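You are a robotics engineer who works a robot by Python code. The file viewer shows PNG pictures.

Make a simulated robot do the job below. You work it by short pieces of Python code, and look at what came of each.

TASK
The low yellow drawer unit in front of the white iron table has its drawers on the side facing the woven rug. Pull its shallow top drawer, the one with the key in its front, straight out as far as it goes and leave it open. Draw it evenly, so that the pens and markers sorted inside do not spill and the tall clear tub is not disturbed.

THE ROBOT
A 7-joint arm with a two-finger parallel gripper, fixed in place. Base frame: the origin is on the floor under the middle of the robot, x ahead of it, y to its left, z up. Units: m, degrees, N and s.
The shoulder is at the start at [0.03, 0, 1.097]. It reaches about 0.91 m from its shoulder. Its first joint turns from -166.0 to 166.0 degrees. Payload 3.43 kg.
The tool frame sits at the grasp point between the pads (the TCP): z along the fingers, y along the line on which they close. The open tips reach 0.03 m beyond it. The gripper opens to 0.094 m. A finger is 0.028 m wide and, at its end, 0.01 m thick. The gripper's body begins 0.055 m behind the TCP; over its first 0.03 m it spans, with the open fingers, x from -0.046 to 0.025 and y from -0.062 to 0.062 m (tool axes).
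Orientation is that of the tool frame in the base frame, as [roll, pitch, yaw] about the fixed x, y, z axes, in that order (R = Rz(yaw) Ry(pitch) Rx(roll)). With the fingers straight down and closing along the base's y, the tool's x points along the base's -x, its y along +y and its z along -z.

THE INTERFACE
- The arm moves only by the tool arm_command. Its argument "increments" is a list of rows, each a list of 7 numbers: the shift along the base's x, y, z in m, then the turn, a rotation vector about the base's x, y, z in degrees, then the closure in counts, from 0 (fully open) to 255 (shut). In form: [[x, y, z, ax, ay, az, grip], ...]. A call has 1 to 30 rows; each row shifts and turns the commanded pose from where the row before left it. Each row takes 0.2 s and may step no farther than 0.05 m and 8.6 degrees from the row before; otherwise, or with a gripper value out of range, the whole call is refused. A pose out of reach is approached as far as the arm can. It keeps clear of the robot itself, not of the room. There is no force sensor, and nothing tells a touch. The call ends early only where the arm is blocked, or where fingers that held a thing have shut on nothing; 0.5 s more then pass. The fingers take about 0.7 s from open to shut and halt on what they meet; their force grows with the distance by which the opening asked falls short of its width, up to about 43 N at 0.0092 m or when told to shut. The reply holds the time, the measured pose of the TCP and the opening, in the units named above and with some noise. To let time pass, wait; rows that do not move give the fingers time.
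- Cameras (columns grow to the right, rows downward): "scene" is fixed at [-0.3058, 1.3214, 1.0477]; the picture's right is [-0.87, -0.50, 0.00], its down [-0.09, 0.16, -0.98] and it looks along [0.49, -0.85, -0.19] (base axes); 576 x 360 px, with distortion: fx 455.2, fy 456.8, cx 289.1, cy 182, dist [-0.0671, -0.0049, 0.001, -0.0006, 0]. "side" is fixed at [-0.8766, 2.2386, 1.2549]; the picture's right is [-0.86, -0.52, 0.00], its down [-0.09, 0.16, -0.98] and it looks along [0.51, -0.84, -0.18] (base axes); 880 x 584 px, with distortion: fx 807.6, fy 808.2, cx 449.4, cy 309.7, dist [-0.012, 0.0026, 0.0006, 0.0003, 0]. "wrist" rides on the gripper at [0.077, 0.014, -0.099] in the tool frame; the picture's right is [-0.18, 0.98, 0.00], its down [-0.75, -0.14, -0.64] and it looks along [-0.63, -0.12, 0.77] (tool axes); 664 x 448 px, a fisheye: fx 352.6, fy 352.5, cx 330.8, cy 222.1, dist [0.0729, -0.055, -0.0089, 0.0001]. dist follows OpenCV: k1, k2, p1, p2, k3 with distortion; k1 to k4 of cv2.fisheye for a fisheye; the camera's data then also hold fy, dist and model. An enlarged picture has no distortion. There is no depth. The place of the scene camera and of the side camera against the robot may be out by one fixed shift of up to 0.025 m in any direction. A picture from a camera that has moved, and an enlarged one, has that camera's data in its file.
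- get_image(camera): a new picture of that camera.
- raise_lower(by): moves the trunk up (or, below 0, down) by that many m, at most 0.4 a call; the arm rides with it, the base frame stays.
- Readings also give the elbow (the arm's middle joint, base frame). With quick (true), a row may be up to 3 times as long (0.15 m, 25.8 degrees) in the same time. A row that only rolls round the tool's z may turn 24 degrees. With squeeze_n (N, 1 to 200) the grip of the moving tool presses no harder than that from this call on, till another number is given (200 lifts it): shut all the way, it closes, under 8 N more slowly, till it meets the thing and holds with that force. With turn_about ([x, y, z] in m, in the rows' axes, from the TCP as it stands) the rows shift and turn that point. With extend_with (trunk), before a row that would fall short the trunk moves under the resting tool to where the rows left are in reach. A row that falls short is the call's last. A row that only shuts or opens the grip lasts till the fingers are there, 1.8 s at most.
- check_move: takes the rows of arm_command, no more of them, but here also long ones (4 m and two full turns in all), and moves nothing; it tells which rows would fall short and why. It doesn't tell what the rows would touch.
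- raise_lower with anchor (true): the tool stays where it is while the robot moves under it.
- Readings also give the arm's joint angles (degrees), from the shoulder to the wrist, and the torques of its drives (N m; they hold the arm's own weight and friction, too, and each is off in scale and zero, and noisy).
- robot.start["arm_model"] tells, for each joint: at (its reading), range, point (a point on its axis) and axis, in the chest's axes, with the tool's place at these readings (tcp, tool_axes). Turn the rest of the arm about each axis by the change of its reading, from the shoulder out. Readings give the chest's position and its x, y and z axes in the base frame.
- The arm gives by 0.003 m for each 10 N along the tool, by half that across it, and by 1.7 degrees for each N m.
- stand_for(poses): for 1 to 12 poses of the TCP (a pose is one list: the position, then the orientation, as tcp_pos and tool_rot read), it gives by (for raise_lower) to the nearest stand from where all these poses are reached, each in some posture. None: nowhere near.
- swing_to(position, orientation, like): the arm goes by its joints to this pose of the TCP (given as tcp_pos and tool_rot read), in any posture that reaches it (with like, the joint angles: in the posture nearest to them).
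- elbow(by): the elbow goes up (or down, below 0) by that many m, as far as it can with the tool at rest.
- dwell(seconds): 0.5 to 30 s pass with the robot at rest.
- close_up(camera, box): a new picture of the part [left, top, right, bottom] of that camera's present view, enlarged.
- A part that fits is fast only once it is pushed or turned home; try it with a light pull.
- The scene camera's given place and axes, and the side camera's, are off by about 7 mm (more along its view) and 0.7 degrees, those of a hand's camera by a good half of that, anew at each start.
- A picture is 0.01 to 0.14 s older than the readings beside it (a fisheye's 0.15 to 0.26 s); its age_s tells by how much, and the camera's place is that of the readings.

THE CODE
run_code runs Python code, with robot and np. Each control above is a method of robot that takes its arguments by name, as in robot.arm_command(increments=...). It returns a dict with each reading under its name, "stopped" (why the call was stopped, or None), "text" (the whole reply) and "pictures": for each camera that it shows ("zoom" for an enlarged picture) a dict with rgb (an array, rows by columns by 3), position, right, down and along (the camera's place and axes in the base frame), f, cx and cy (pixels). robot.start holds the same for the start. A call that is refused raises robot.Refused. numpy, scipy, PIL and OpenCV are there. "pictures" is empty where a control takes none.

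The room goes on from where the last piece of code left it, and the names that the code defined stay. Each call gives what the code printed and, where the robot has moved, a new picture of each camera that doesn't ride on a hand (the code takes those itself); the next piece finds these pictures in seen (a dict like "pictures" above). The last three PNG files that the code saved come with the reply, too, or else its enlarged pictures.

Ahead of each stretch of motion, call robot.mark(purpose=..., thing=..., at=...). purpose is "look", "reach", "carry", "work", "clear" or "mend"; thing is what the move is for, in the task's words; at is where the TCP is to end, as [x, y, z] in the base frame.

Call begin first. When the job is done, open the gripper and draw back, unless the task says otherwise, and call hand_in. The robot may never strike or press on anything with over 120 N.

Request:
begin()

```text
The code runs in /workdir/runs/start0.
clock: 0.0
tcp_pos: [0.4126, -0.263, 0.8033]
tool_rot: [-179.8, -0.1, -180.0]
finger_gap: 0.0939
joint angles: [38.9, 47.8, 4.1, 111.1, -7.4, 20.5, -29.3]
joint torques: [-1.16, -26.6, 0.93, -5.32, 0.1, 0.05, -0.05]
elbow: [0.2584, -0.1821, 1.3116]
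trunk travel left (down, up): [-0.106, 0.484]
chest position: [0.0194, 0.0006, 1.0972]
chest axes: [[0.9999, 0.0, -0.0173], [0.0, 1.0, 0.0001], [0.0173, -0.0001, 0.9999]]
at 0 s; pictures: scene, side
```

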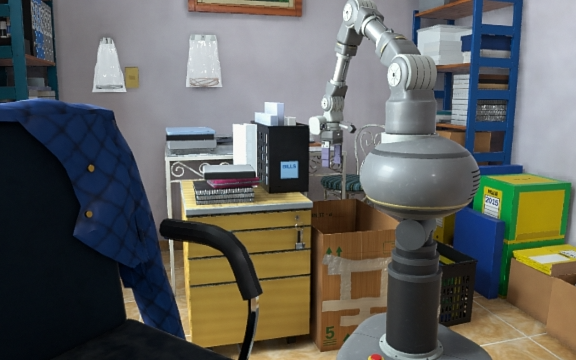

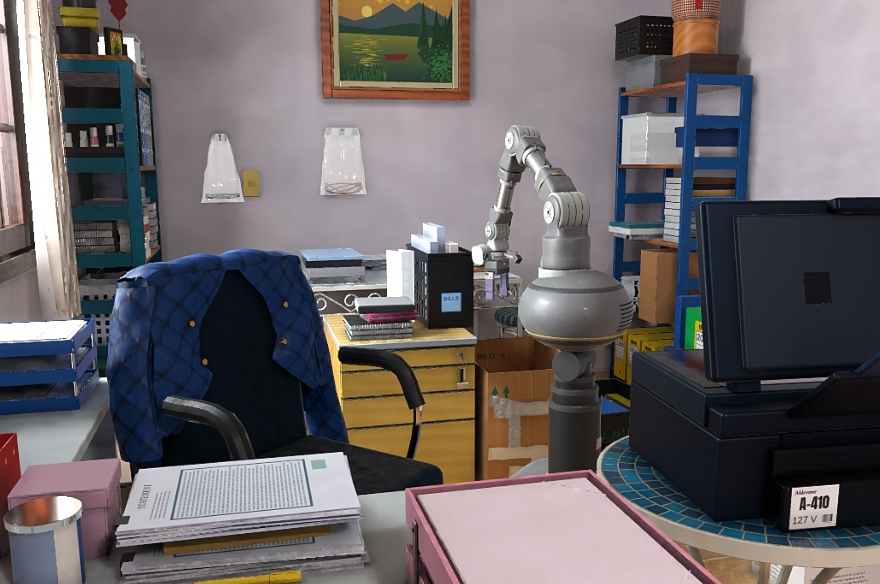

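```python
print(robot.start.keys())
print(robot.start['arm_model'])
for k,v in robot.start['pictures'].items():
    print(k,{a:b for a,b in v.items() if a!='rgb'})
z1=robot.close_up(camera='scene',box=[170,170,330,270])
z2=robot.close_up(camera='side',box=[320,300,500,420])
w=robot.get_image(camera='wrist')
from PIL import Image
for n,z in (('z1',z1),('z2',z2)):
    p=z['pictures']['zoom']; print(p['rgb'].shape,{a:b for a,b in p.items() if a!='rgb'}); Image.fromarray(p['rgb']).save(n+'.png')
p=w['pictures']['wrist'];print({a:b for a,b in p.items() if a!='rgb'});Image.fromarray(p['rgb']).save('w.png')
```

```text
dict_keys(['stopped', 'text', 'clock', 'tcp_pos', 'tool_rot', 'finger_gap', 'joint angles', 'joint torques', 'elbow', 'trunk travel left (down, up)', 'chest position', 'chest axes', 'pictures', 'arm_model'])
{'at': [38.93, 47.81, 4.11, 111.15, -7.36, 20.5, -29.34], 'range': [[-164.0, 164.0], [-84.0, 118.0], [-147.0, 147.0], [2.0, 147.0], [-164.0, 164.0], [-115.0, 115.0], [-172.0, 172.0]], 'point': [[0.014, 0.0001, -0.1667], [0.0111, 0.0002, -0.0011], [0.0728, -0.0507, 0.0733], [0.2383, -0.183, 0.2196], [0.3021, -0.2228, 0.1341], [0.3789, -0.2623, -0.0774], [0.3812, -0.2624, -0.1474]], 'axis': [[0.0173, -0.0001, -0.9999], [0.6283, 0.7779, 0.0107], [0.5646, -0.4655, 0.6816], [0.5883, 0.8062, 0.0632], [0.3362, -0.1727, -0.9258], [0.4893, 0.872, 0.015], [0.033, -0.0014, -0.9995]], 'slides': [False, False, False, False, False, False, False], 'tcp': [0.3857, -0.2625, -0.2823], 'tool_axes': [[-0.9995, -0.0005, -0.033], [-0.0004, 1.0, -0.0014], [0.033, -0.0014, -0.9995]]}
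scene {'position': array([-0.3058,  1.3214,  1.0477]), 'right': array([-0.866 , -0.5001,  0.    ]), 'down': array([-0.0943,  0.1633, -0.9821]), 'along': array([ 0.4911, -0.8504, -0.1885]), 'f': 455.2, 'cx': 289.1, 'cy': 182.0, 'fy': 456.8, 'dist': array([-0.0671, -0.0049,  0.001 , -0.0006,  0.    ]), 'model': 'radial', 'age_s': 0.016}
wrist {'position': array([ 0.3372, -0.2485,  0.9023]), 'right': array([ 0.1835,  0.983 , -0.0016]), 'down': array([ 0.7546, -0.1399,  0.6411]), 'along': array([ 0.63  , -0.1188, -0.7674]), 'f': 352.6, 'cx': 330.8, 'cy': 222.1, 'fy': 352.5, 'dist': array([ 0.0729, -0.055 , -0.0089,  0.0001]), 'model': 'fisheye', 'age_s': 0.225}
side {'position': array([-0.8766,  2.2386,  1.2549]), 'right': array([-0.8562, -0.5167,  0.    ]), 'down': array([-0.0946,  0.1567, -0.9831]), 'along': array([ 0.508 , -0.8417, -0.183 ]), 'f': 807.6, 'cx': 449.4, 'cy': 309.7, 'fy': 808.2, 'dist': array([-0.012 ,  0.0026,  0.0006,  0.0003,  0.    ]), 'model': 'radial', 'age_s': 0.015}
(358, 576, 3) {'position': array([-0.3058,  1.3214,  1.0477]), 'right': array([-0.866 , -0.5001,  0.    ]), 'down': array([-0.0943,  0.1633, -0.9821]), 'along': array([ 0.4911, -0.8504, -0.1885]), 'f': 1626.8, 'cx': 428.8, 'cy': 43.1, 'age_s': 0.016}
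(580, 880, 3) {'position': array([-0.8766,  2.2386,  1.2549]), 'right': array([-0.8562, -0.5167,  0.    ]), 'down': array([-0.0946,  0.1567, -0.9831]), 'along': array([ 0.508 , -0.8417, -0.183 ]), 'f': 3907.9, 'cx': 630.8, 'cy': 46.7, 'age_s': 0.015}
{'position': array([ 0.3372, -0.2485,  0.9023]), 'right': array([ 0.1835,  0.983 , -0.0016]), 'down': array([ 0.7546, -0.1399,  0.6411]), 'along': array([ 0.63  , -0.1188, -0.7674]), 'f': 352.6, 'cx': 330.8, 'cy': 222.1, 'fy': 352.5, 'dist': array([ 0.0729, -0.055 , -0.0089,  0.0001]), 'model': 'fisheye', 'age_s': 0.225}
at 0 s; pictures: z1.png, z2.png, w.png
```

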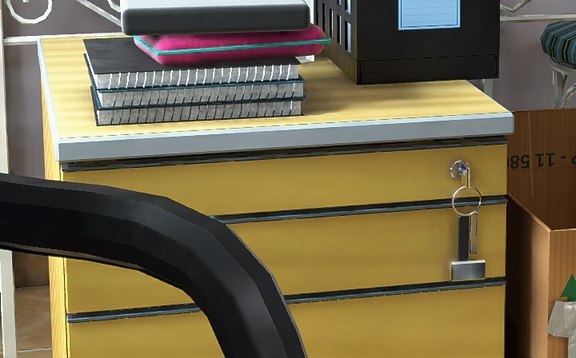

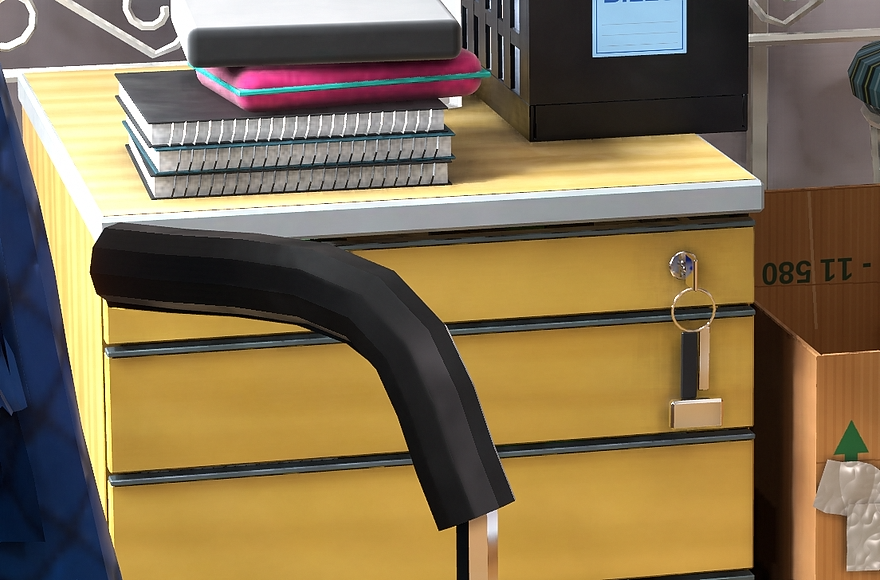

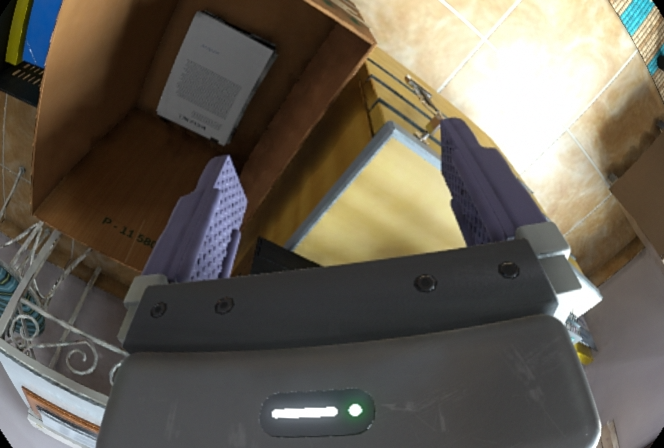

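```python
def zoom(cam,box,name):
    z=robot.close_up(camera=cam,box=box)['pictures']['zoom']
    Image.fromarray(z['rgb']).save(name+'.png'); return z
Z1=z1['pictures']['zoom'];Z2=z2['pictures']['zoom']
Z3=zoom('scene',[265,195,335,240],'z3')
Z4=zoom('side',[425,330,495,376],'z4')
Z5=zoom('scene',[170,200,240,245],'z5')
for z in (Z3,Z4,Z5): print(z['rgb'].shape,z['f'],z['cx'],z['cy'])
```

```text
(358, 576, 3) 3625.8 200.9 -103.1
(580, 880, 3) 10149.8 306.5 -253.7
(358, 576, 3) 3612.1 958.1 -142.5
at 0 s; pictures: z3.png, z4.png, z5.png
```

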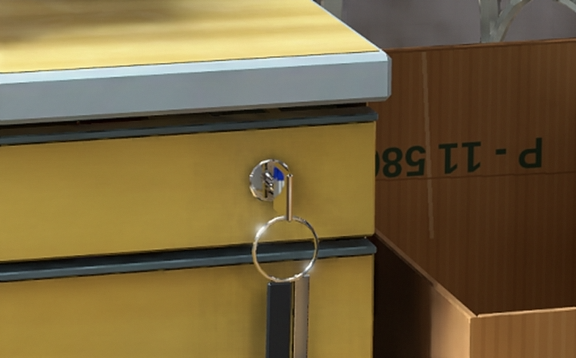

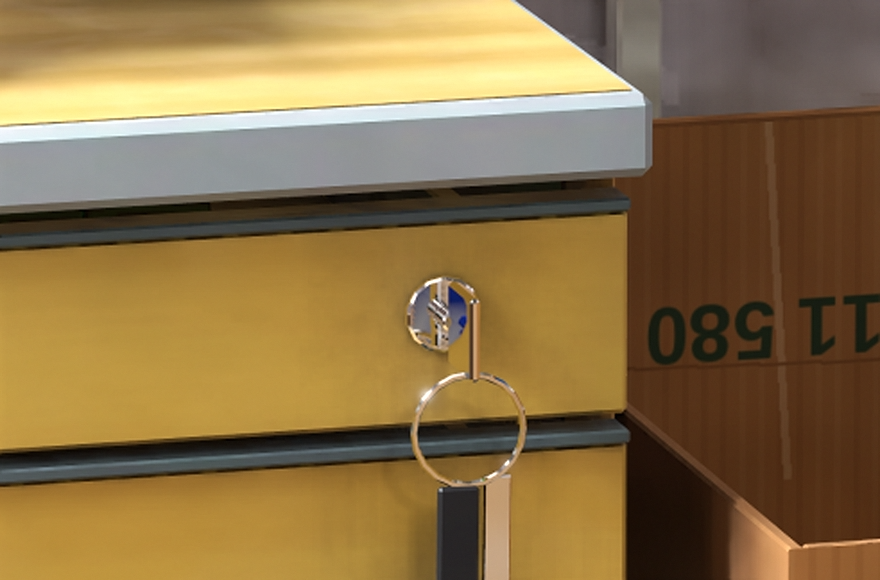

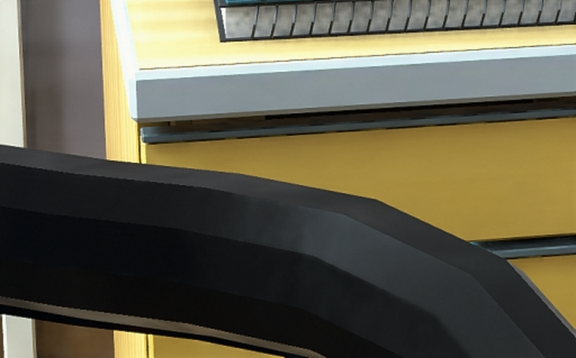

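```python
import cv2
from scipy.spatial.transform import Rotation as Rot
np.set_printoptions(precision=4,suppress=True)
def ray(p,uv):
    fy=p.get('fy',p['f']); K=np.array([[p['f'],0,p['cx']],[0,fy,p['cy']],[0,0,1.]])
    pt=np.array([[uv]],float)
    if p.get('model')=='fisheye': n=cv2.fisheye.undistortPoints(pt,K,np.array(p['dist'],float))[0,0]
    elif 'dist' in p: n=cv2.undistortPoints(pt,K,np.array(p['dist'],float))[0,0]
    else: n=np.array([(uv[0]-p['cx'])/p['f'],(uv[1]-p['cy'])/fy])
    d=n[0]*np.array(p['right'])+n[1]*np.array(p['down'])+np.array(p['along'])
    return np.array(p['position'],float),d/np.linalg.norm(d)
def proj(p,X):
    X=np.atleast_2d(X).astype(float)-p['position']; C=np.stack([X@p['right'],X@p['down'],X@p['along']],1)
    fy=p.get('fy',p['f']); K=np.array([[p['f'],0,p['cx']],[0,fy,p['cy']],[0,0,1.]])
    if p.get('model')=='fisheye': return cv2.fisheye.projectPoints(C[None],np.zeros(3),np.zeros(3),K,np.array(p['dist'],float))[0][0]
    return cv2.projectPoints(C,np.zeros(3),np.zeros(3),K,np.array(p.get('dist',np.zeros(5)),float))[0][:,0]
def tri(*obs):
    A=np.zeros((3,3));b=np.zeros(3);R=[ray(*o) for o in obs]
    for o,d in R:
        M=np.eye(3)-np.outer(d,d);A+=M;b+=M@o
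    X=np.linalg.solve(A,b)
    return X,[round(float(np.linalg.norm(np.cross(X-o,d))),4) for o,d in R]
def onz(p,uv,z):
    o,d=ray(p,uv);return o+d*(z-o[2])/d[2]
W0=w['pictures']['wrist']
Z6=zoom('wrist',[340,40,480,160],'z6')
print(Z6['rgb'].shape,{a:b for a,b in Z6.items() if a!='rgb'})
print(tri((Z3,(387,54)),(Z4,(645,93)),(W0,(391,124))))
print(tri((Z3,(387,54)),(Z4,(645,93))))
Z7=zoom('scene',[140,90,400,360],'z7')
Z8=zoom('side',[280,190,640,500],'z8')
```

```text
(664, 664, 3) {'position': array([ 0.3372, -0.2485,  0.9023]), 'right': array([ 0.1835,  0.983 , -0.0016]), 'down': array([ 0.7546, -0.1399,  0.6411]), 'along': array([ 0.63  , -0.1188, -0.7674]), 'f': 1444.3, 'cx': -38.2, 'cy': 888.7, 'age_s': 0.225}
(array([ 0.4779, -0.2164,  0.633 ]), [0.0056, 0.0132, 0.014])
(array([0.3578, 0.0224, 0.6974]), [0.0049, 0.0049])
at 0 s; pictures: z6.png, z7.png, z8.png
```

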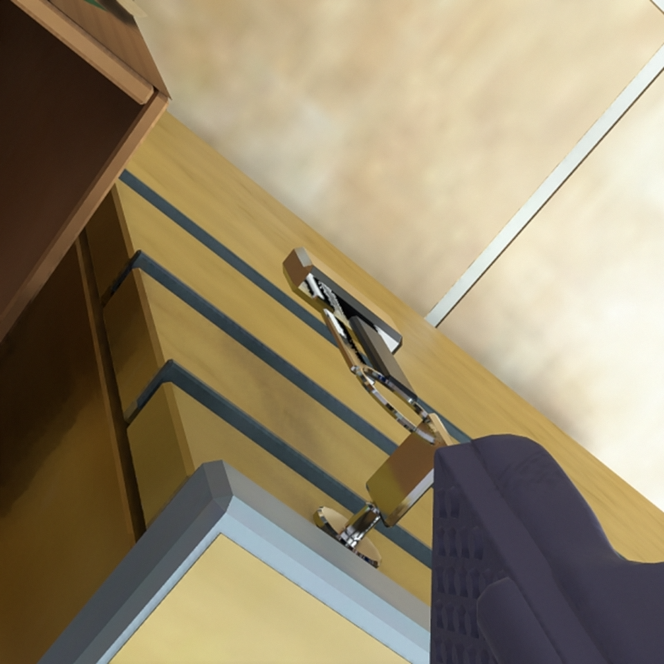

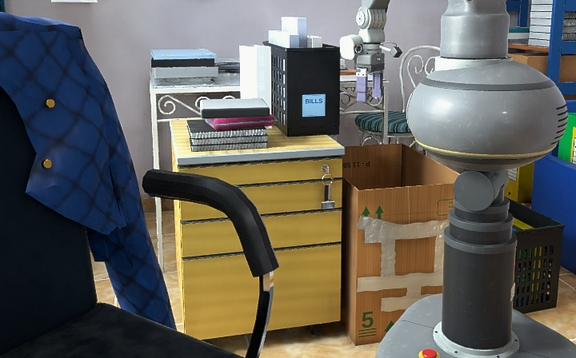

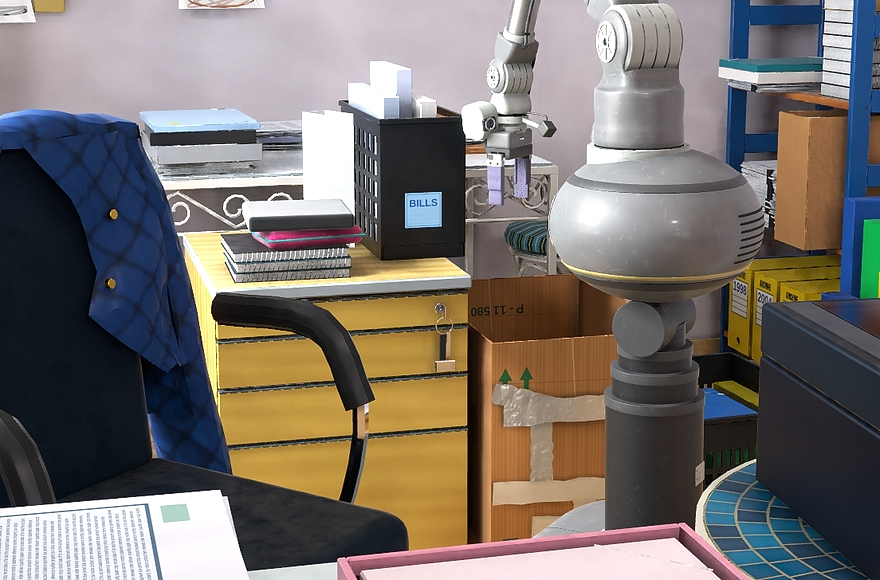

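```python
Z9=zoom('scene',[300,130,364,174],'z9')
Z10=zoom('side',[465,255,535,305],'z10')
tcp=np.array(robot.start['tcp_pos']);R0=Rot.from_euler('xyz',robot.start['tool_rot'],degrees=True).as_matrix()
print(R0)
from PIL import ImageDraw
def overlay(p,pts,name,r=2):
    im=Image.fromarray(p['rgb']).copy();d=ImageDraw.Draw(im)
    for u,v in proj(p,pts): d.ellipse([u-r,v-r,u+r,v+r],outline='red')
    im.save(name+'.png')
pts=[tcp+R0@np.array([x,y,0.03]) for x in (-0.014,0,0.014) for y in (-0.047,0.047)]
overlay(Z9,pts,'z9');overlay(Z10,pts,'z10');overlay(W0,pts,'w0o')
for z in (Z9,Z10,W0):print(proj(z,pts))
```

```text
[[-1.     -0.     -0.0017]
 [-0.      1.     -0.0035]
 [ 0.0017 -0.0035 -1.    ]]
[[311.8509 287.1017]
 [227.8071 314.589 ]
 [338.3909 289.2616]
 [255.2475 316.9602]
 [365.1354 291.4382]
 [282.9094 319.3504]]
[[504.0331 475.1549]
 [360.6422 520.7764]
 [544.5454 478.9822]
 [401.9313 524.8269]
 [585.2578 482.8283]
 [443.4302 528.898 ]]
[[237.2397 208.1157]
 [440.1053 177.1392]
 [226.8487 183.8579]
 [439.9138 149.6228]
 [215.7828 157.2945]
 [439.2711 119.3625]]
at 0 s; pictures: z9.png, z10.png, w0o.png
```

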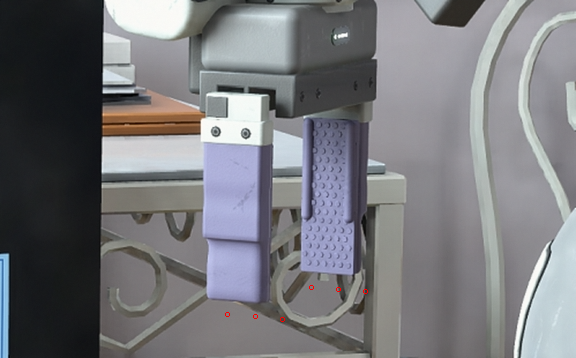

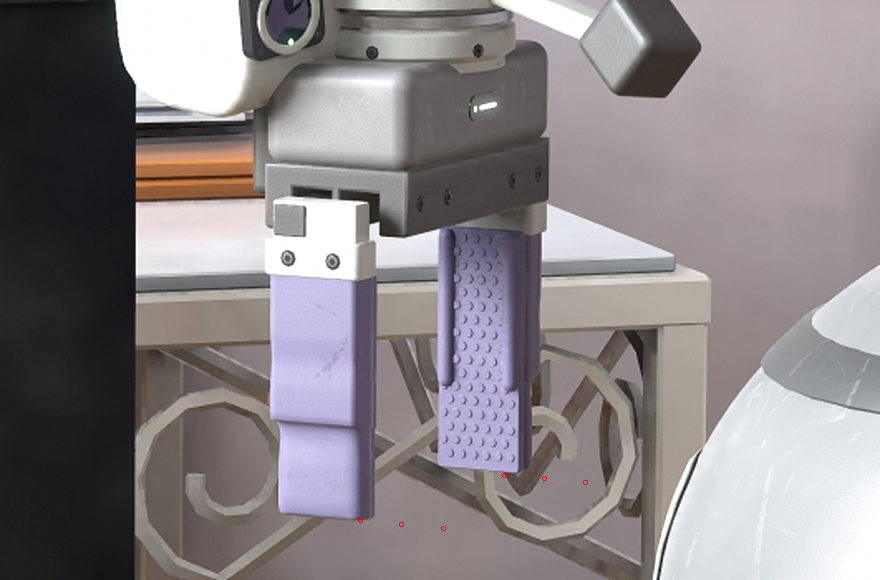

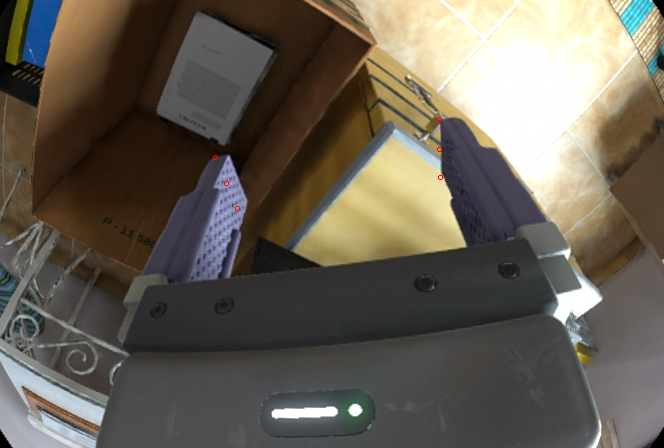

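```python
ZL=zoom('wrist',[170,140,290,260],'zl');ZR=zoom('wrist',[400,100,520,220],'zr')
overlay(ZL,pts,'zl');overlay(ZR,pts,'zr')
for z in (ZL,ZR):print(z['rgb'].shape,z['f'],proj(z,pts))
ZT=zoom('wrist',[240,90,560,290],'zt')
```

```text
(664, 664, 3) 1767.2 [[ 391.0645  381.1285]
 [1433.914   220.2077]
 [ 334.0201  255.6965]
 [1437.0823   75.2192]
 [ 270.0125  114.9534]
 [1440.6689  -88.9104]]
(664, 664, 3) 1620.7 [[-760.0066  588.8534]
 [ 196.3912  441.2729]
 [-812.322   473.8197]
 [ 199.2969  308.3039]
 [-871.0234  344.7441]
 [ 202.5861  157.7805]]
at 0 s; pictures: zl.png, zr.png, zt.png
```

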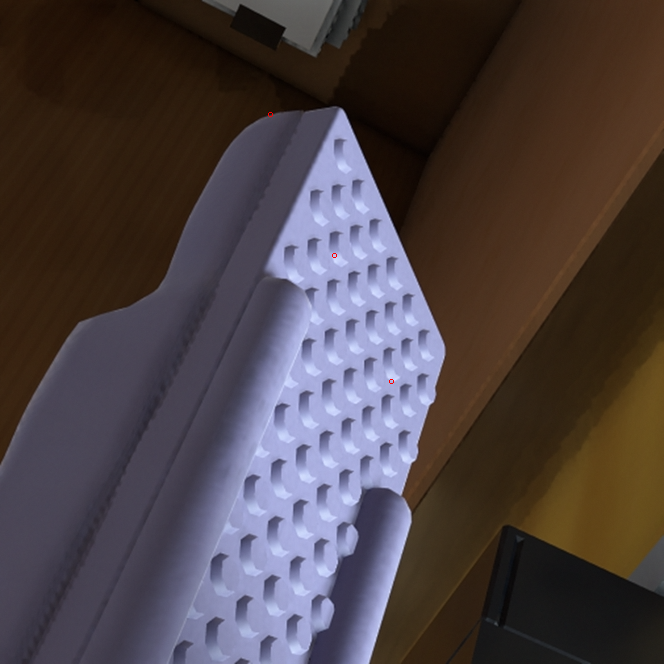

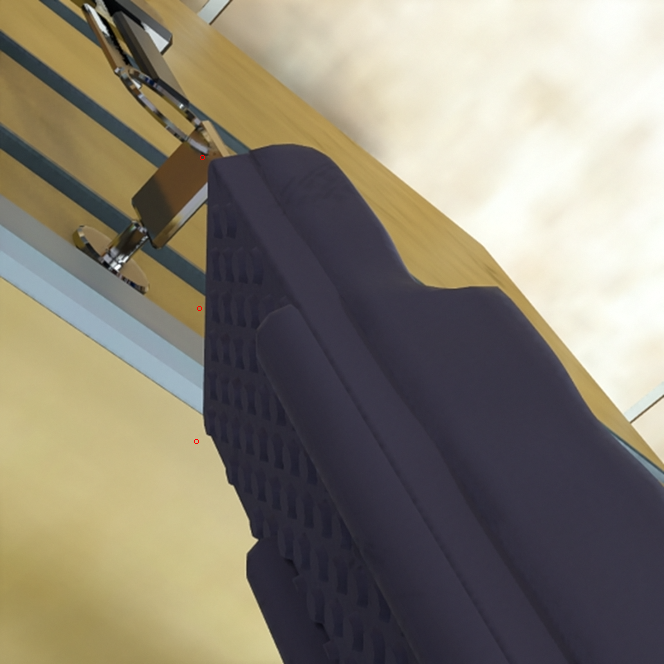

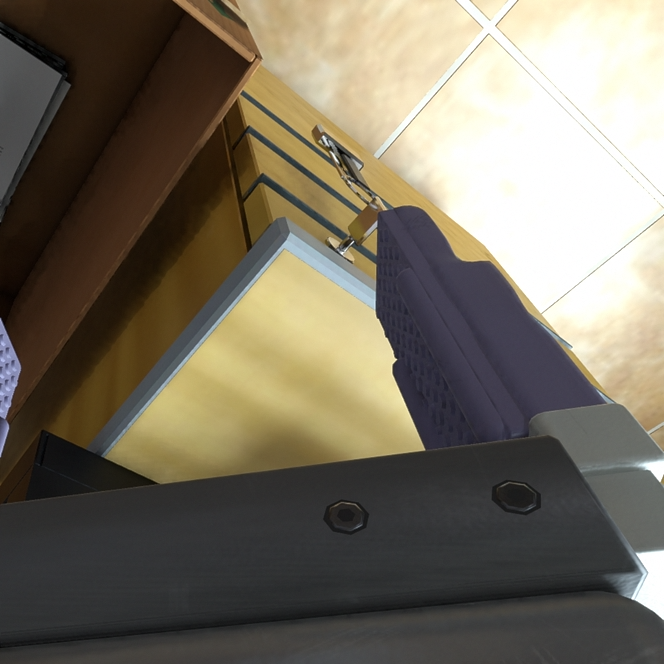

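```python
from scipy.optimize import least_squares
def adj(p,dt,dr=np.zeros(3)):
    q=dict(p);R=Rot.from_rotvec(dr).as_matrix()
    q['position']=np.array(p['position'])+dt
    for k in('right','down','along'):q[k]=R@np.array(p[k])
    return q
fc=lambda x,y:tcp+R0@np.array([x,y,0.03])
obs=[(ZL,(339,107),(.014,-.047)),(ZL,(446,353),(-.014,-.047)),(ZR,(211,160),(.014,.047)),(ZR,(205,432),(-.014,.047))]
def f(x):
    r=[]
    for p,uv,c in obs: r+=list((proj(adj(p,R0@x[:3],R0@x[3:6]),fc(*c))[0]-uv)/6)
    return np.r_[r,x[:3]/0.004,x[3:6]/np.radians(0.4)]
s=least_squares(f,np.zeros(6),diff_step=None,x_scale=1e-3);print(s.x[:3],np.degrees(s.x[3:]),s.fun)
wx=s.x.copy()
def wadj(p,R): return adj(p,R@wx[:3],R@wx[3:])
def shift_for(p,uv,X):
    o,d=ray(p,uv);v=X-o;return v-d*(v@d)
dsc=shift_for(Z9,(327,273),fc(0,-.047));dsi=shift_for(Z10,(478,469),fc(0,-.047));print(dsc,dsi)
sc=lambda p:adj(p,dsc);si=lambda p:adj(p,dsi)
Z6a=wadj(Z6,R0)
print('yellow top corner',tri((sc(Z3),(378,51)),(si(Z4),(631,90)),(Z6a,(220,533))))
print('lock centre',tri((sc(Z3),(268,180)),(si(Z4),(441,313)),(Z6a,(348,538))))
print('2nd lip corner',tri((sc(Z3),(376,249)),(si(Z4),(629,435)),(Z6a,(169,362))))
print('3rd lip corner',tri((sc(Z1),(507,280)),(si(Z2),(754,435)),(Z6a,(137,252))))
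print('box corner',tri((sc(Z3),(472,317)),(si(Z4),(793,547)),(Z6a,(160,97))))
```

```text
[ 0.0038 -0.0022 -0.0071] [ 0.1997 -0.049  -0.0724] [-0.2474 -0.5055 -0.0311  1.0396  0.2074 -0.027  -0.0271 -0.379   0.9482
 -0.5604 -1.7836  0.4993 -0.1225 -0.1811]
[-0.0056 -0.0012 -0.0078] [-0.0185 -0.009  -0.0029]
yellow top corner (array([ 0.4785, -0.2236,  0.63  ]), [0.0012, 0.0004, 0.0008])
lock centre (array([ 0.5183, -0.1854,  0.5679]), [0.0017, 0.0004, 0.0013])
2nd lip corner (array([ 0.4789, -0.2239,  0.5292]), [0.0011, 0.0006, 0.0004])
3rd lip corner (array([ 0.4786, -0.224 ,  0.4362]), [0.0021, 0.0017, 0.0008])
box corner (array([ 0.4222, -0.218 ,  0.505 ]), [0.0017, 0.0005, 0.0012])
at 0 s; pictures: none, as the robot has not moved
```

```python
zt=0.630
A=onz(sc(Z3),(378,51),zt);B=onz(sc(Z5),(137,70),zt);print(A,B,np.linalg.norm(B-A),np.degrees(np.arctan2(*(B-A)[1::-1])))
A2=onz(si(Z2),(757,179),zt);B2=onz(si(Z2),(103,217),zt);C2=onz(si(Z2),(24,72),zt);print(A2,B2,C2,np.linalg.norm(B2-A2),np.degrees(np.arctan2(*(B2-A2)[1::-1])),np.linalg.norm(B2-C2),np.degrees(np.arctan2(*(B2-C2)[1::-1])))
C=onz(sc(Z1),(42,39),zt);print(C,np.linalg.norm(B-C),np.degrees(np.arctan2(*(B-C)[1::-1])))
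ZTa=wadj(ZT,R0)
a=onz(Z6a,(220,533),zt);b=onz(Z6a,(413,663),zt);c=onz(ZTa,(104,455),zt);print(a,b,c,np.degrees(np.arctan2(*(b-a)[1::-1])),np.degrees(np.arctan2(*(a-c)[1::-1])))
e=onz(wadj(ZR,R0),(660,478),zt);print(e,np.degrees(np.arctan2(*(e-a)[1::-1])))
a=onz(Z6a,(170,360),.529);b=onz(Z6a,(430,546),.529);print(a,b,np.degrees(np.arctan2(*(b-a)[1::-1])))
a=onz(Z6a,(138,250),.436);b=onz(Z6a,(396,446),.436);print(a,b,np.degrees(np.arctan2(*(b-a)[1::-1])))
# chair arm
print('arm end',tri((sc(Z7),(265,274)),(si(Z8),(359,406))))
print('arm rear',tri((sc(Z7),(144,182)),(si(Z8),(213,308))))
print('button',tri((sc(Z7),(50,103)),(si(Z8),(113,214))))
print('button2',tri((sc(Z7),(47,164)),(si(Z8),(111,284))))
Z11=zoom('scene',[0,90,330,360],'z11')
Z12=zoom('side',[80,230,520,520],'z12')
Z13=zoom('wrist',[400,0,664,330],'z13')
```

```text
[ 0.4805 -0.225   0.63  ] [0.8244 0.11   0.63  ] 0.4800712297698128 44.23997417724933
[ 0.477  -0.2237  0.63  ] [0.811  0.1225 0.63  ] [ 1.2081 -0.2681  0.63  ] 0.48104357787913493 46.02585565394269 0.5570145583696129 135.46289436186592
[ 1.225  -0.2926  0.63  ] 0.5678944480480422 134.85915870249718
[ 0.4776 -0.2239  0.63  ] [ 0.5168 -0.1838  0.63  ] [ 0.5968 -0.3437  0.63  ] 45.65720570526488 134.8494012770865
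[ 0.5529 -0.0877  0.63  ] 61.09511841188528
[ 0.478  -0.2237  0.529 ] [ 0.5446 -0.1554  0.529 ] 45.72915092745491
[ 0.4773 -0.2238  0.436 ] [ 0.5564 -0.1443  0.436 ] 45.15066393628025
arm end (array([0.1506, 0.6554, 0.6603]), [0.0025, 0.0025])
arm rear (array([0.3844, 0.6575, 0.7631]), [0.0014, 0.0014])
button (array([0.4709, 0.7532, 0.8988]), [0.0001, 0.0001])
button2 (array([0.4583, 0.7758, 0.8107]), [0.001, 0.001])
at 0 s; pictures: z11.png, z12.png, z13.png
```

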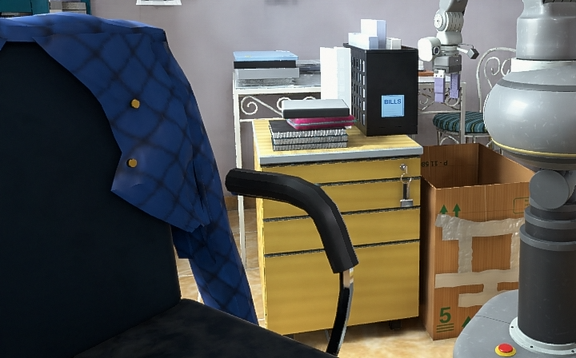

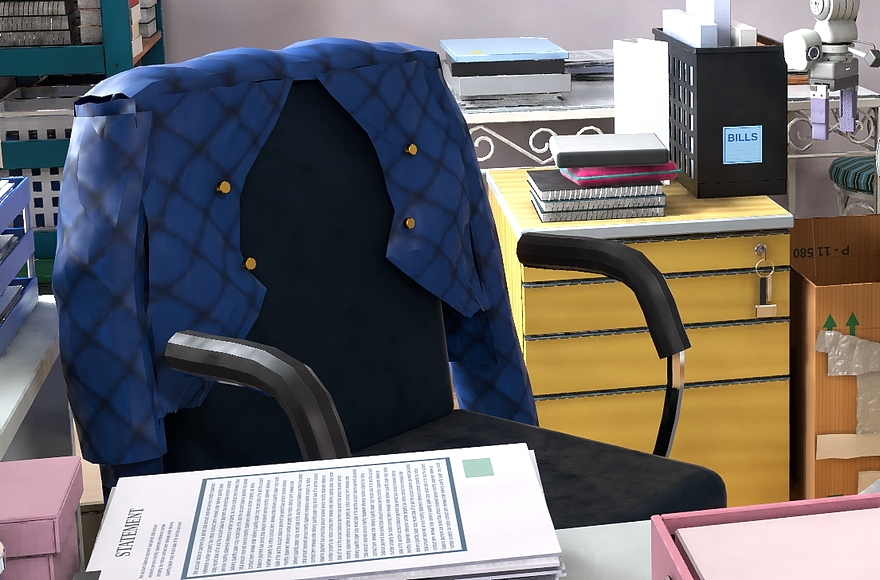

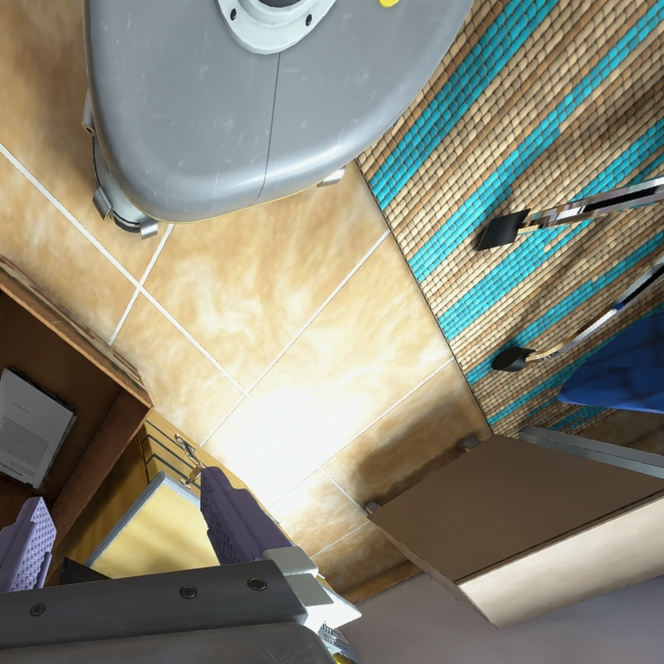

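```python
th=np.radians(45.3);U=np.array([np.cos(th),np.sin(th),0]);N=np.array([-np.sin(th),np.cos(th),0]);Zv=np.array([0,0,1.])
def onplane(p,uv,nrm,c):
    o,d=ray(p,uv);return o+d*(c-o@nrm)/(d@nrm)
unz=lambda X:np.array([X@U,X@N,X[2]])
L=np.array([0.5183,-0.1854,0.5679]);print('lock',unz(L))
print('lip2',unz(np.array([0.4789,-0.2239,0.5292])))
ZRa=wadj(ZR,R0)
for nm,p,uv in (('head inner top',Z6a,(389,525)),('head inner bottom',Z6a,(366,486)),('shaft at head',Z6a,(374,511)),('shaft at lock',Z6a,(348,538)),('head outer bottom',ZRa,(205,122)),('head outer top?',ZRa,(229,156)),('inner top',ZRa,(157,247)),('inner bot',ZRa,(132,202))):
    print(nm,unz(onplane(p,uv,U,L@U)))
print('slab front',unz(onz(Z6a,(330,570),0.627)),unz(onz(Z6a,(300,518),0.608)))
print('basket',unz(onz(wadj(ZL,R0),(505,527),0.63)))
Z13a=wadj(Z13,R0)
for uv in((372,508),(467,443),(510,360),(500,232)):
    X=onz(Z13a,uv,0.02);print(X,unz(X))
def Rtool(pitch):
    a=np.radians(pitch);z=-(np.cos(a)*Zv+np.sin(a)*N);y=U;x=np.cross(y,z);return np.stack([x,y,z],1)
def rpy(R):return Rot.from_matrix(R).as_euler('xyz',degrees=True)
K=L+0.022*N
for pitch in (0,15,30,45):
    R=Rtool(pitch);G=K-0.022*R[:,2]
    P=G-0.05*R[:,2]+0.02*N
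    rv=Rot.from_matrix(R@R0.T).as_rotvec(degrees=True)
    rows=[list(P-tcp)+list(rv)+[170],list(G-P)+[0,0,0,170]]+[list(0.05*N)+[0,0,0,255]]*10
    print(pitch,robot.check_move(increments=[[float(v) for v in r] for r in rows])['text'])
    print(robot.stand_for(poses=[[float(v) for v in list(G+s*N)+list(rpy(R))] for s in np.linspace(0,.5,11)])['text'])
Z14=zoom('side',[490,110,650,400],'z14')
Z15=zoom('side',[360,210,480,340],'z15')
Z16=zoom('wrist',[400,65,460,150],'z16')
```

```text
lock [ 0.2328 -0.4988  0.5679]
lip2 [ 0.1777 -0.4979  0.5292]
head inner top [ 0.2328 -0.4877  0.577 ]
head inner bottom [ 0.2328 -0.4885  0.5528]
shaft at head [ 0.2328 -0.4895  0.5659]
shaft at lock [ 0.2328 -0.4988  0.5655]
head outer bottom [ 0.2328 -0.4654  0.5527]
head outer top? [ 0.2328 -0.465   0.5725]
inner top [ 0.2328 -0.4879  0.577 ]
inner bot [ 0.2328 -0.4885  0.5527]
slab front [ 0.2033 -0.4911  0.627 ] [ 0.1987 -0.4907  0.608 ]
basket [ 0.1342 -0.6691  0.63  ]
[1.0504 0.6536 0.02  ] [ 1.2034 -0.2869  0.02  ]
[0.8284 0.8541 0.02  ] [1.1898 0.012  0.02  ]
[0.591  0.8181 0.02  ] [0.9972 0.1553 0.02  ]
[0.3187 0.6151 0.02  ] [0.6614 0.2061 0.02  ]
0 every row is in reach
by: -0.1
15 every row is in reach
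by: 0.0
30 every row is in reach
by: 0.0
45 every row is in reach
by: 0.0
at 0 s; pictures: scene, side, z14.png, z15.png, z16.png
```

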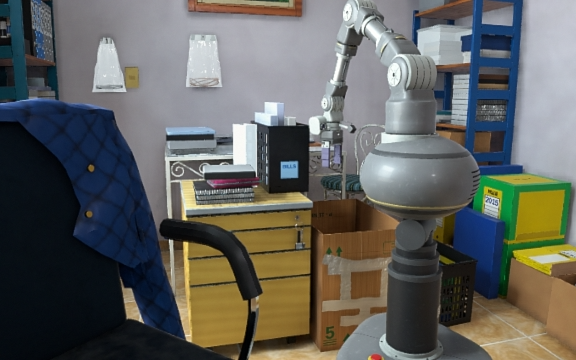

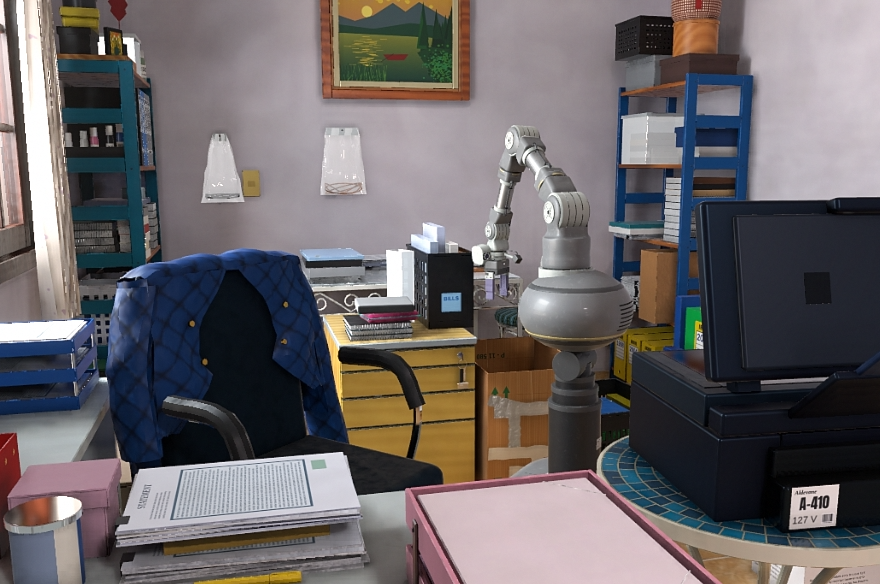

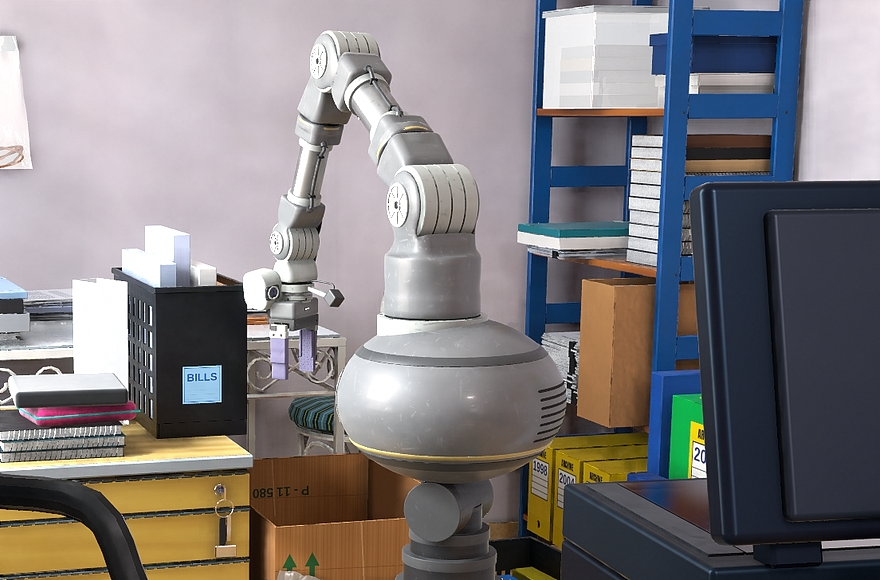

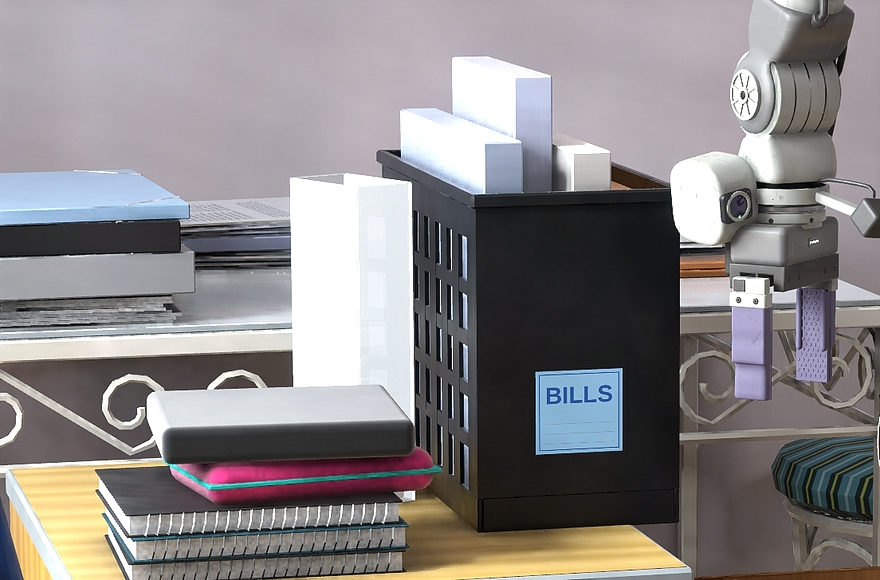

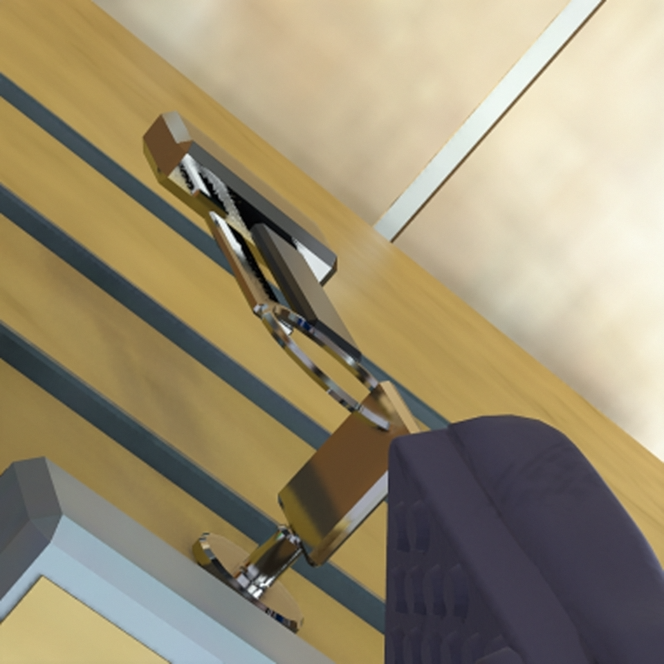

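```python
Rg=Rtool(20)
def W(u,n,z):return u*U+n*N+z*Zv
tipG=W(0.2328,-0.474,0.562);G=tipG-0.03*Rg[:,2];P=G-0.04*Rg[:,2]
ss=lambda t:np.clip(t,0,1)**2*(3-2*np.clip(t,0,1))
n=13;t=np.arange(n+1)/n;s=ss(t)
C1=P-0.11*Rg[:,2]
path=np.array([(1-a)**2*tcp+2*a*(1-a)*C1+a*a*P for a in s])
rv=Rot.from_matrix(Rg@R0.T).as_rotvec(degrees=True);sr=ss(t/0.8)
rows=[[float(v) for v in list(path[i+1]-path[i])+list(rv*(sr[i+1]-sr[i]))+[round(174*min(1,(i+1)/6))]] for i in range(n)]
print(np.array([unz(p) for p in path]),np.linalg.norm(np.array(rows)[:,3:6],axis=1).max())
cm=robot.check_move(increments=rows+[[float(v) for v in G-P]+[0,0,0,174]]+[[float(v) for v in 0.05*N]+[0,0,0,255]]*11)['text'];print(cm)
assert 'every row is in reach' in cm
def show(r):
    print('t',r['clock'],'stopped',r['stopped'],'unz',unz(np.array(r['tcp_pos'])),'rot',r['tool_rot'],'gap',r['finger_gap'],'\n q',r['joint angles'],'\n tau',r['joint torques'],r['chest position'])
robot.mark(purpose='reach',thing='the key in the top drawer front',at=[float(v) for v in G])
r=robot.arm_command(increments=rows);show(r);cmd=P.copy()
print(r['pictures'].keys())
r1=robot.get_image(camera='wrist');W1=r1['pictures']['wrist'];Image.fromarray(W1['rgb']).save('w1.png')
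Z17=zoom('wrist',[250,70,410,230],'z17')
print(r1['text'])
```

```text
[[ 0.1033 -0.4783  0.8033]
 [ 0.1076 -0.4761  0.8009]
 [ 0.1193 -0.4703  0.794 ]
 [ 0.1359 -0.4624  0.7832]
 [ 0.1552 -0.4538  0.7691]
 [ 0.1747 -0.4461  0.7523]
 [ 0.1925 -0.4403  0.7333]
 [ 0.2074 -0.437   0.7131]
 [ 0.2187 -0.4365  0.6926]
 [ 0.2262 -0.4383  0.6729]
 [ 0.2304 -0.4418  0.6552]
 [ 0.2323 -0.4457  0.6408]
 [ 0.2328 -0.4488  0.6313]
 [ 0.2328 -0.4501  0.6278]] 6.988715460611688
every row is in reach
t 3.8 stopped None unz [ 0.2341 -0.4483  0.6276] rot [-179.9, 19.9, 135.5] gap 0.0301 
 q [11.5, 73.9, -3.2, 105.4, 23.8, -18.5, 8.7] 
 tau [-0.99, -27.81, -0.57, -3.19, 0.05, -0.36, -0.07] [0.0195, 0.0008, 1.0972]
dict_keys([])
taken
at 4 s; pictures: scene, side, w1.png, z17.png
```

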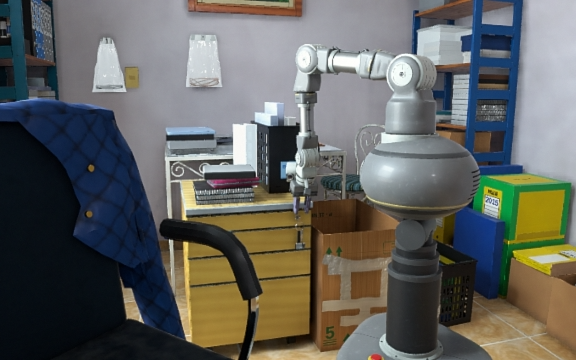

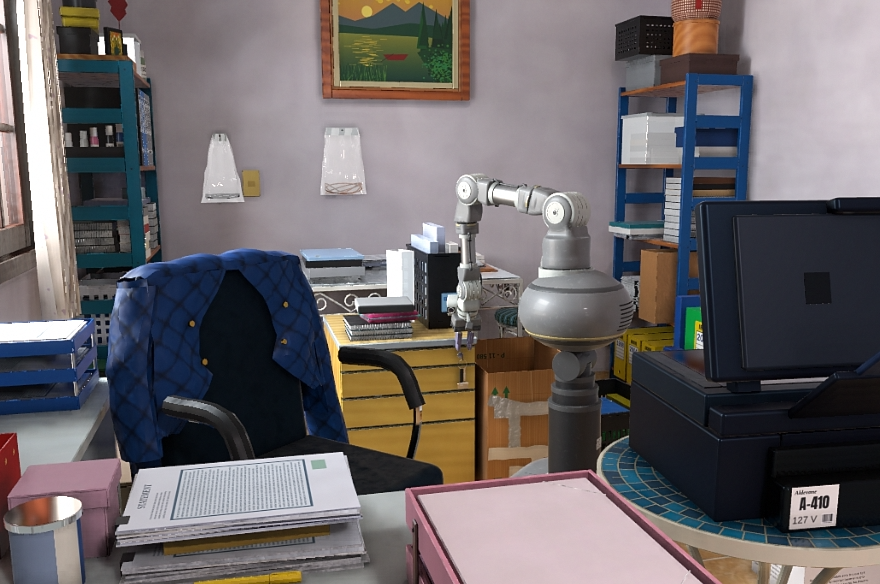

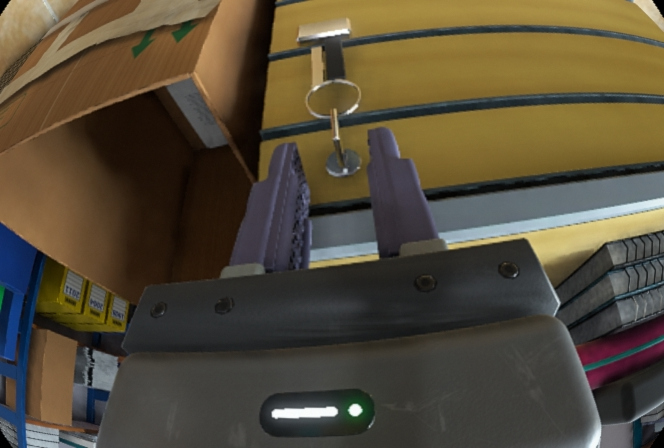

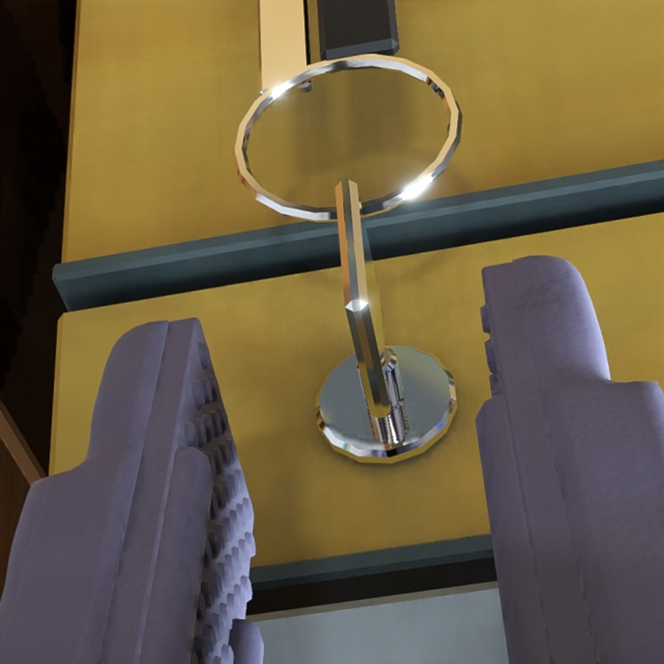

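```python
def Rof(p):
    # tool rotation from the wrist camera's axes
    M0=np.stack([W0['right'],W0['down'],W0['along']],1);M=np.stack([p['right'],p['down'],p['along']],1)
    return Rot.from_matrix(M@M0.T@R0).as_matrix()
wa=lambda p:wadj(p,Rof(p))
Z16a=wa(Z16);Z17a=wa(Z17);W1a=wa(W1)
for nm,a,b in(('outer bottom',(386,382),(346,180)),('inner top',(313,565),(379,415)),('lock',(249,580),(387,400))):
    X,e=tri((Z16a,a),(Z17a,b));print(nm,unz(X),e)
X,e=tri((Z6a,(169,362)),(Z17a,(55,272)));print('lip2',unz(X),e)
print('outer top',unz(onplane(Z17a,(357,304),N,-0.4655)))
R1=Rof(W1);t1=np.array(r['tcp_pos'])
print(proj(Z17a,[t1+R1@np.array([.014,y,.03]) for y in(-.015,.015)]),'obs (197,318),(483,267)')
Z18=zoom('wrist',[250,0,664,260],'z18');print(Z18['f'])
Z19=zoom('side',[435,325,495,385],'z19')
overlay(si(Z19),[t1+R1@np.array([.014,y,.03]) for y in(-.015,.015)]+[W(.2328,-.465,.578),W(.2328,-.465,.554)],'z19')
ZB=zoom('side',[320,210,500,490],'zb')
```

```text
outer bottom [ 0.2345 -0.4662  0.552 ] [0.0015, 0.0015]
inner top [ 0.2345 -0.4891  0.5751] [0.0009, 0.0009]
lock [ 0.2346 -0.4996  0.5634] [0.0015, 0.0015]
lip2 [ 0.1799 -0.4998  0.5239] [0.0013, 0.0013]
outer top [ 0.2357 -0.4655  0.5769]
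[[188.258  321.506 ]
 [461.8965 274.7774]] obs (197,318),(483,267)
275.8
at 4 s; pictures: z18.png, z19.png, zb.png
```

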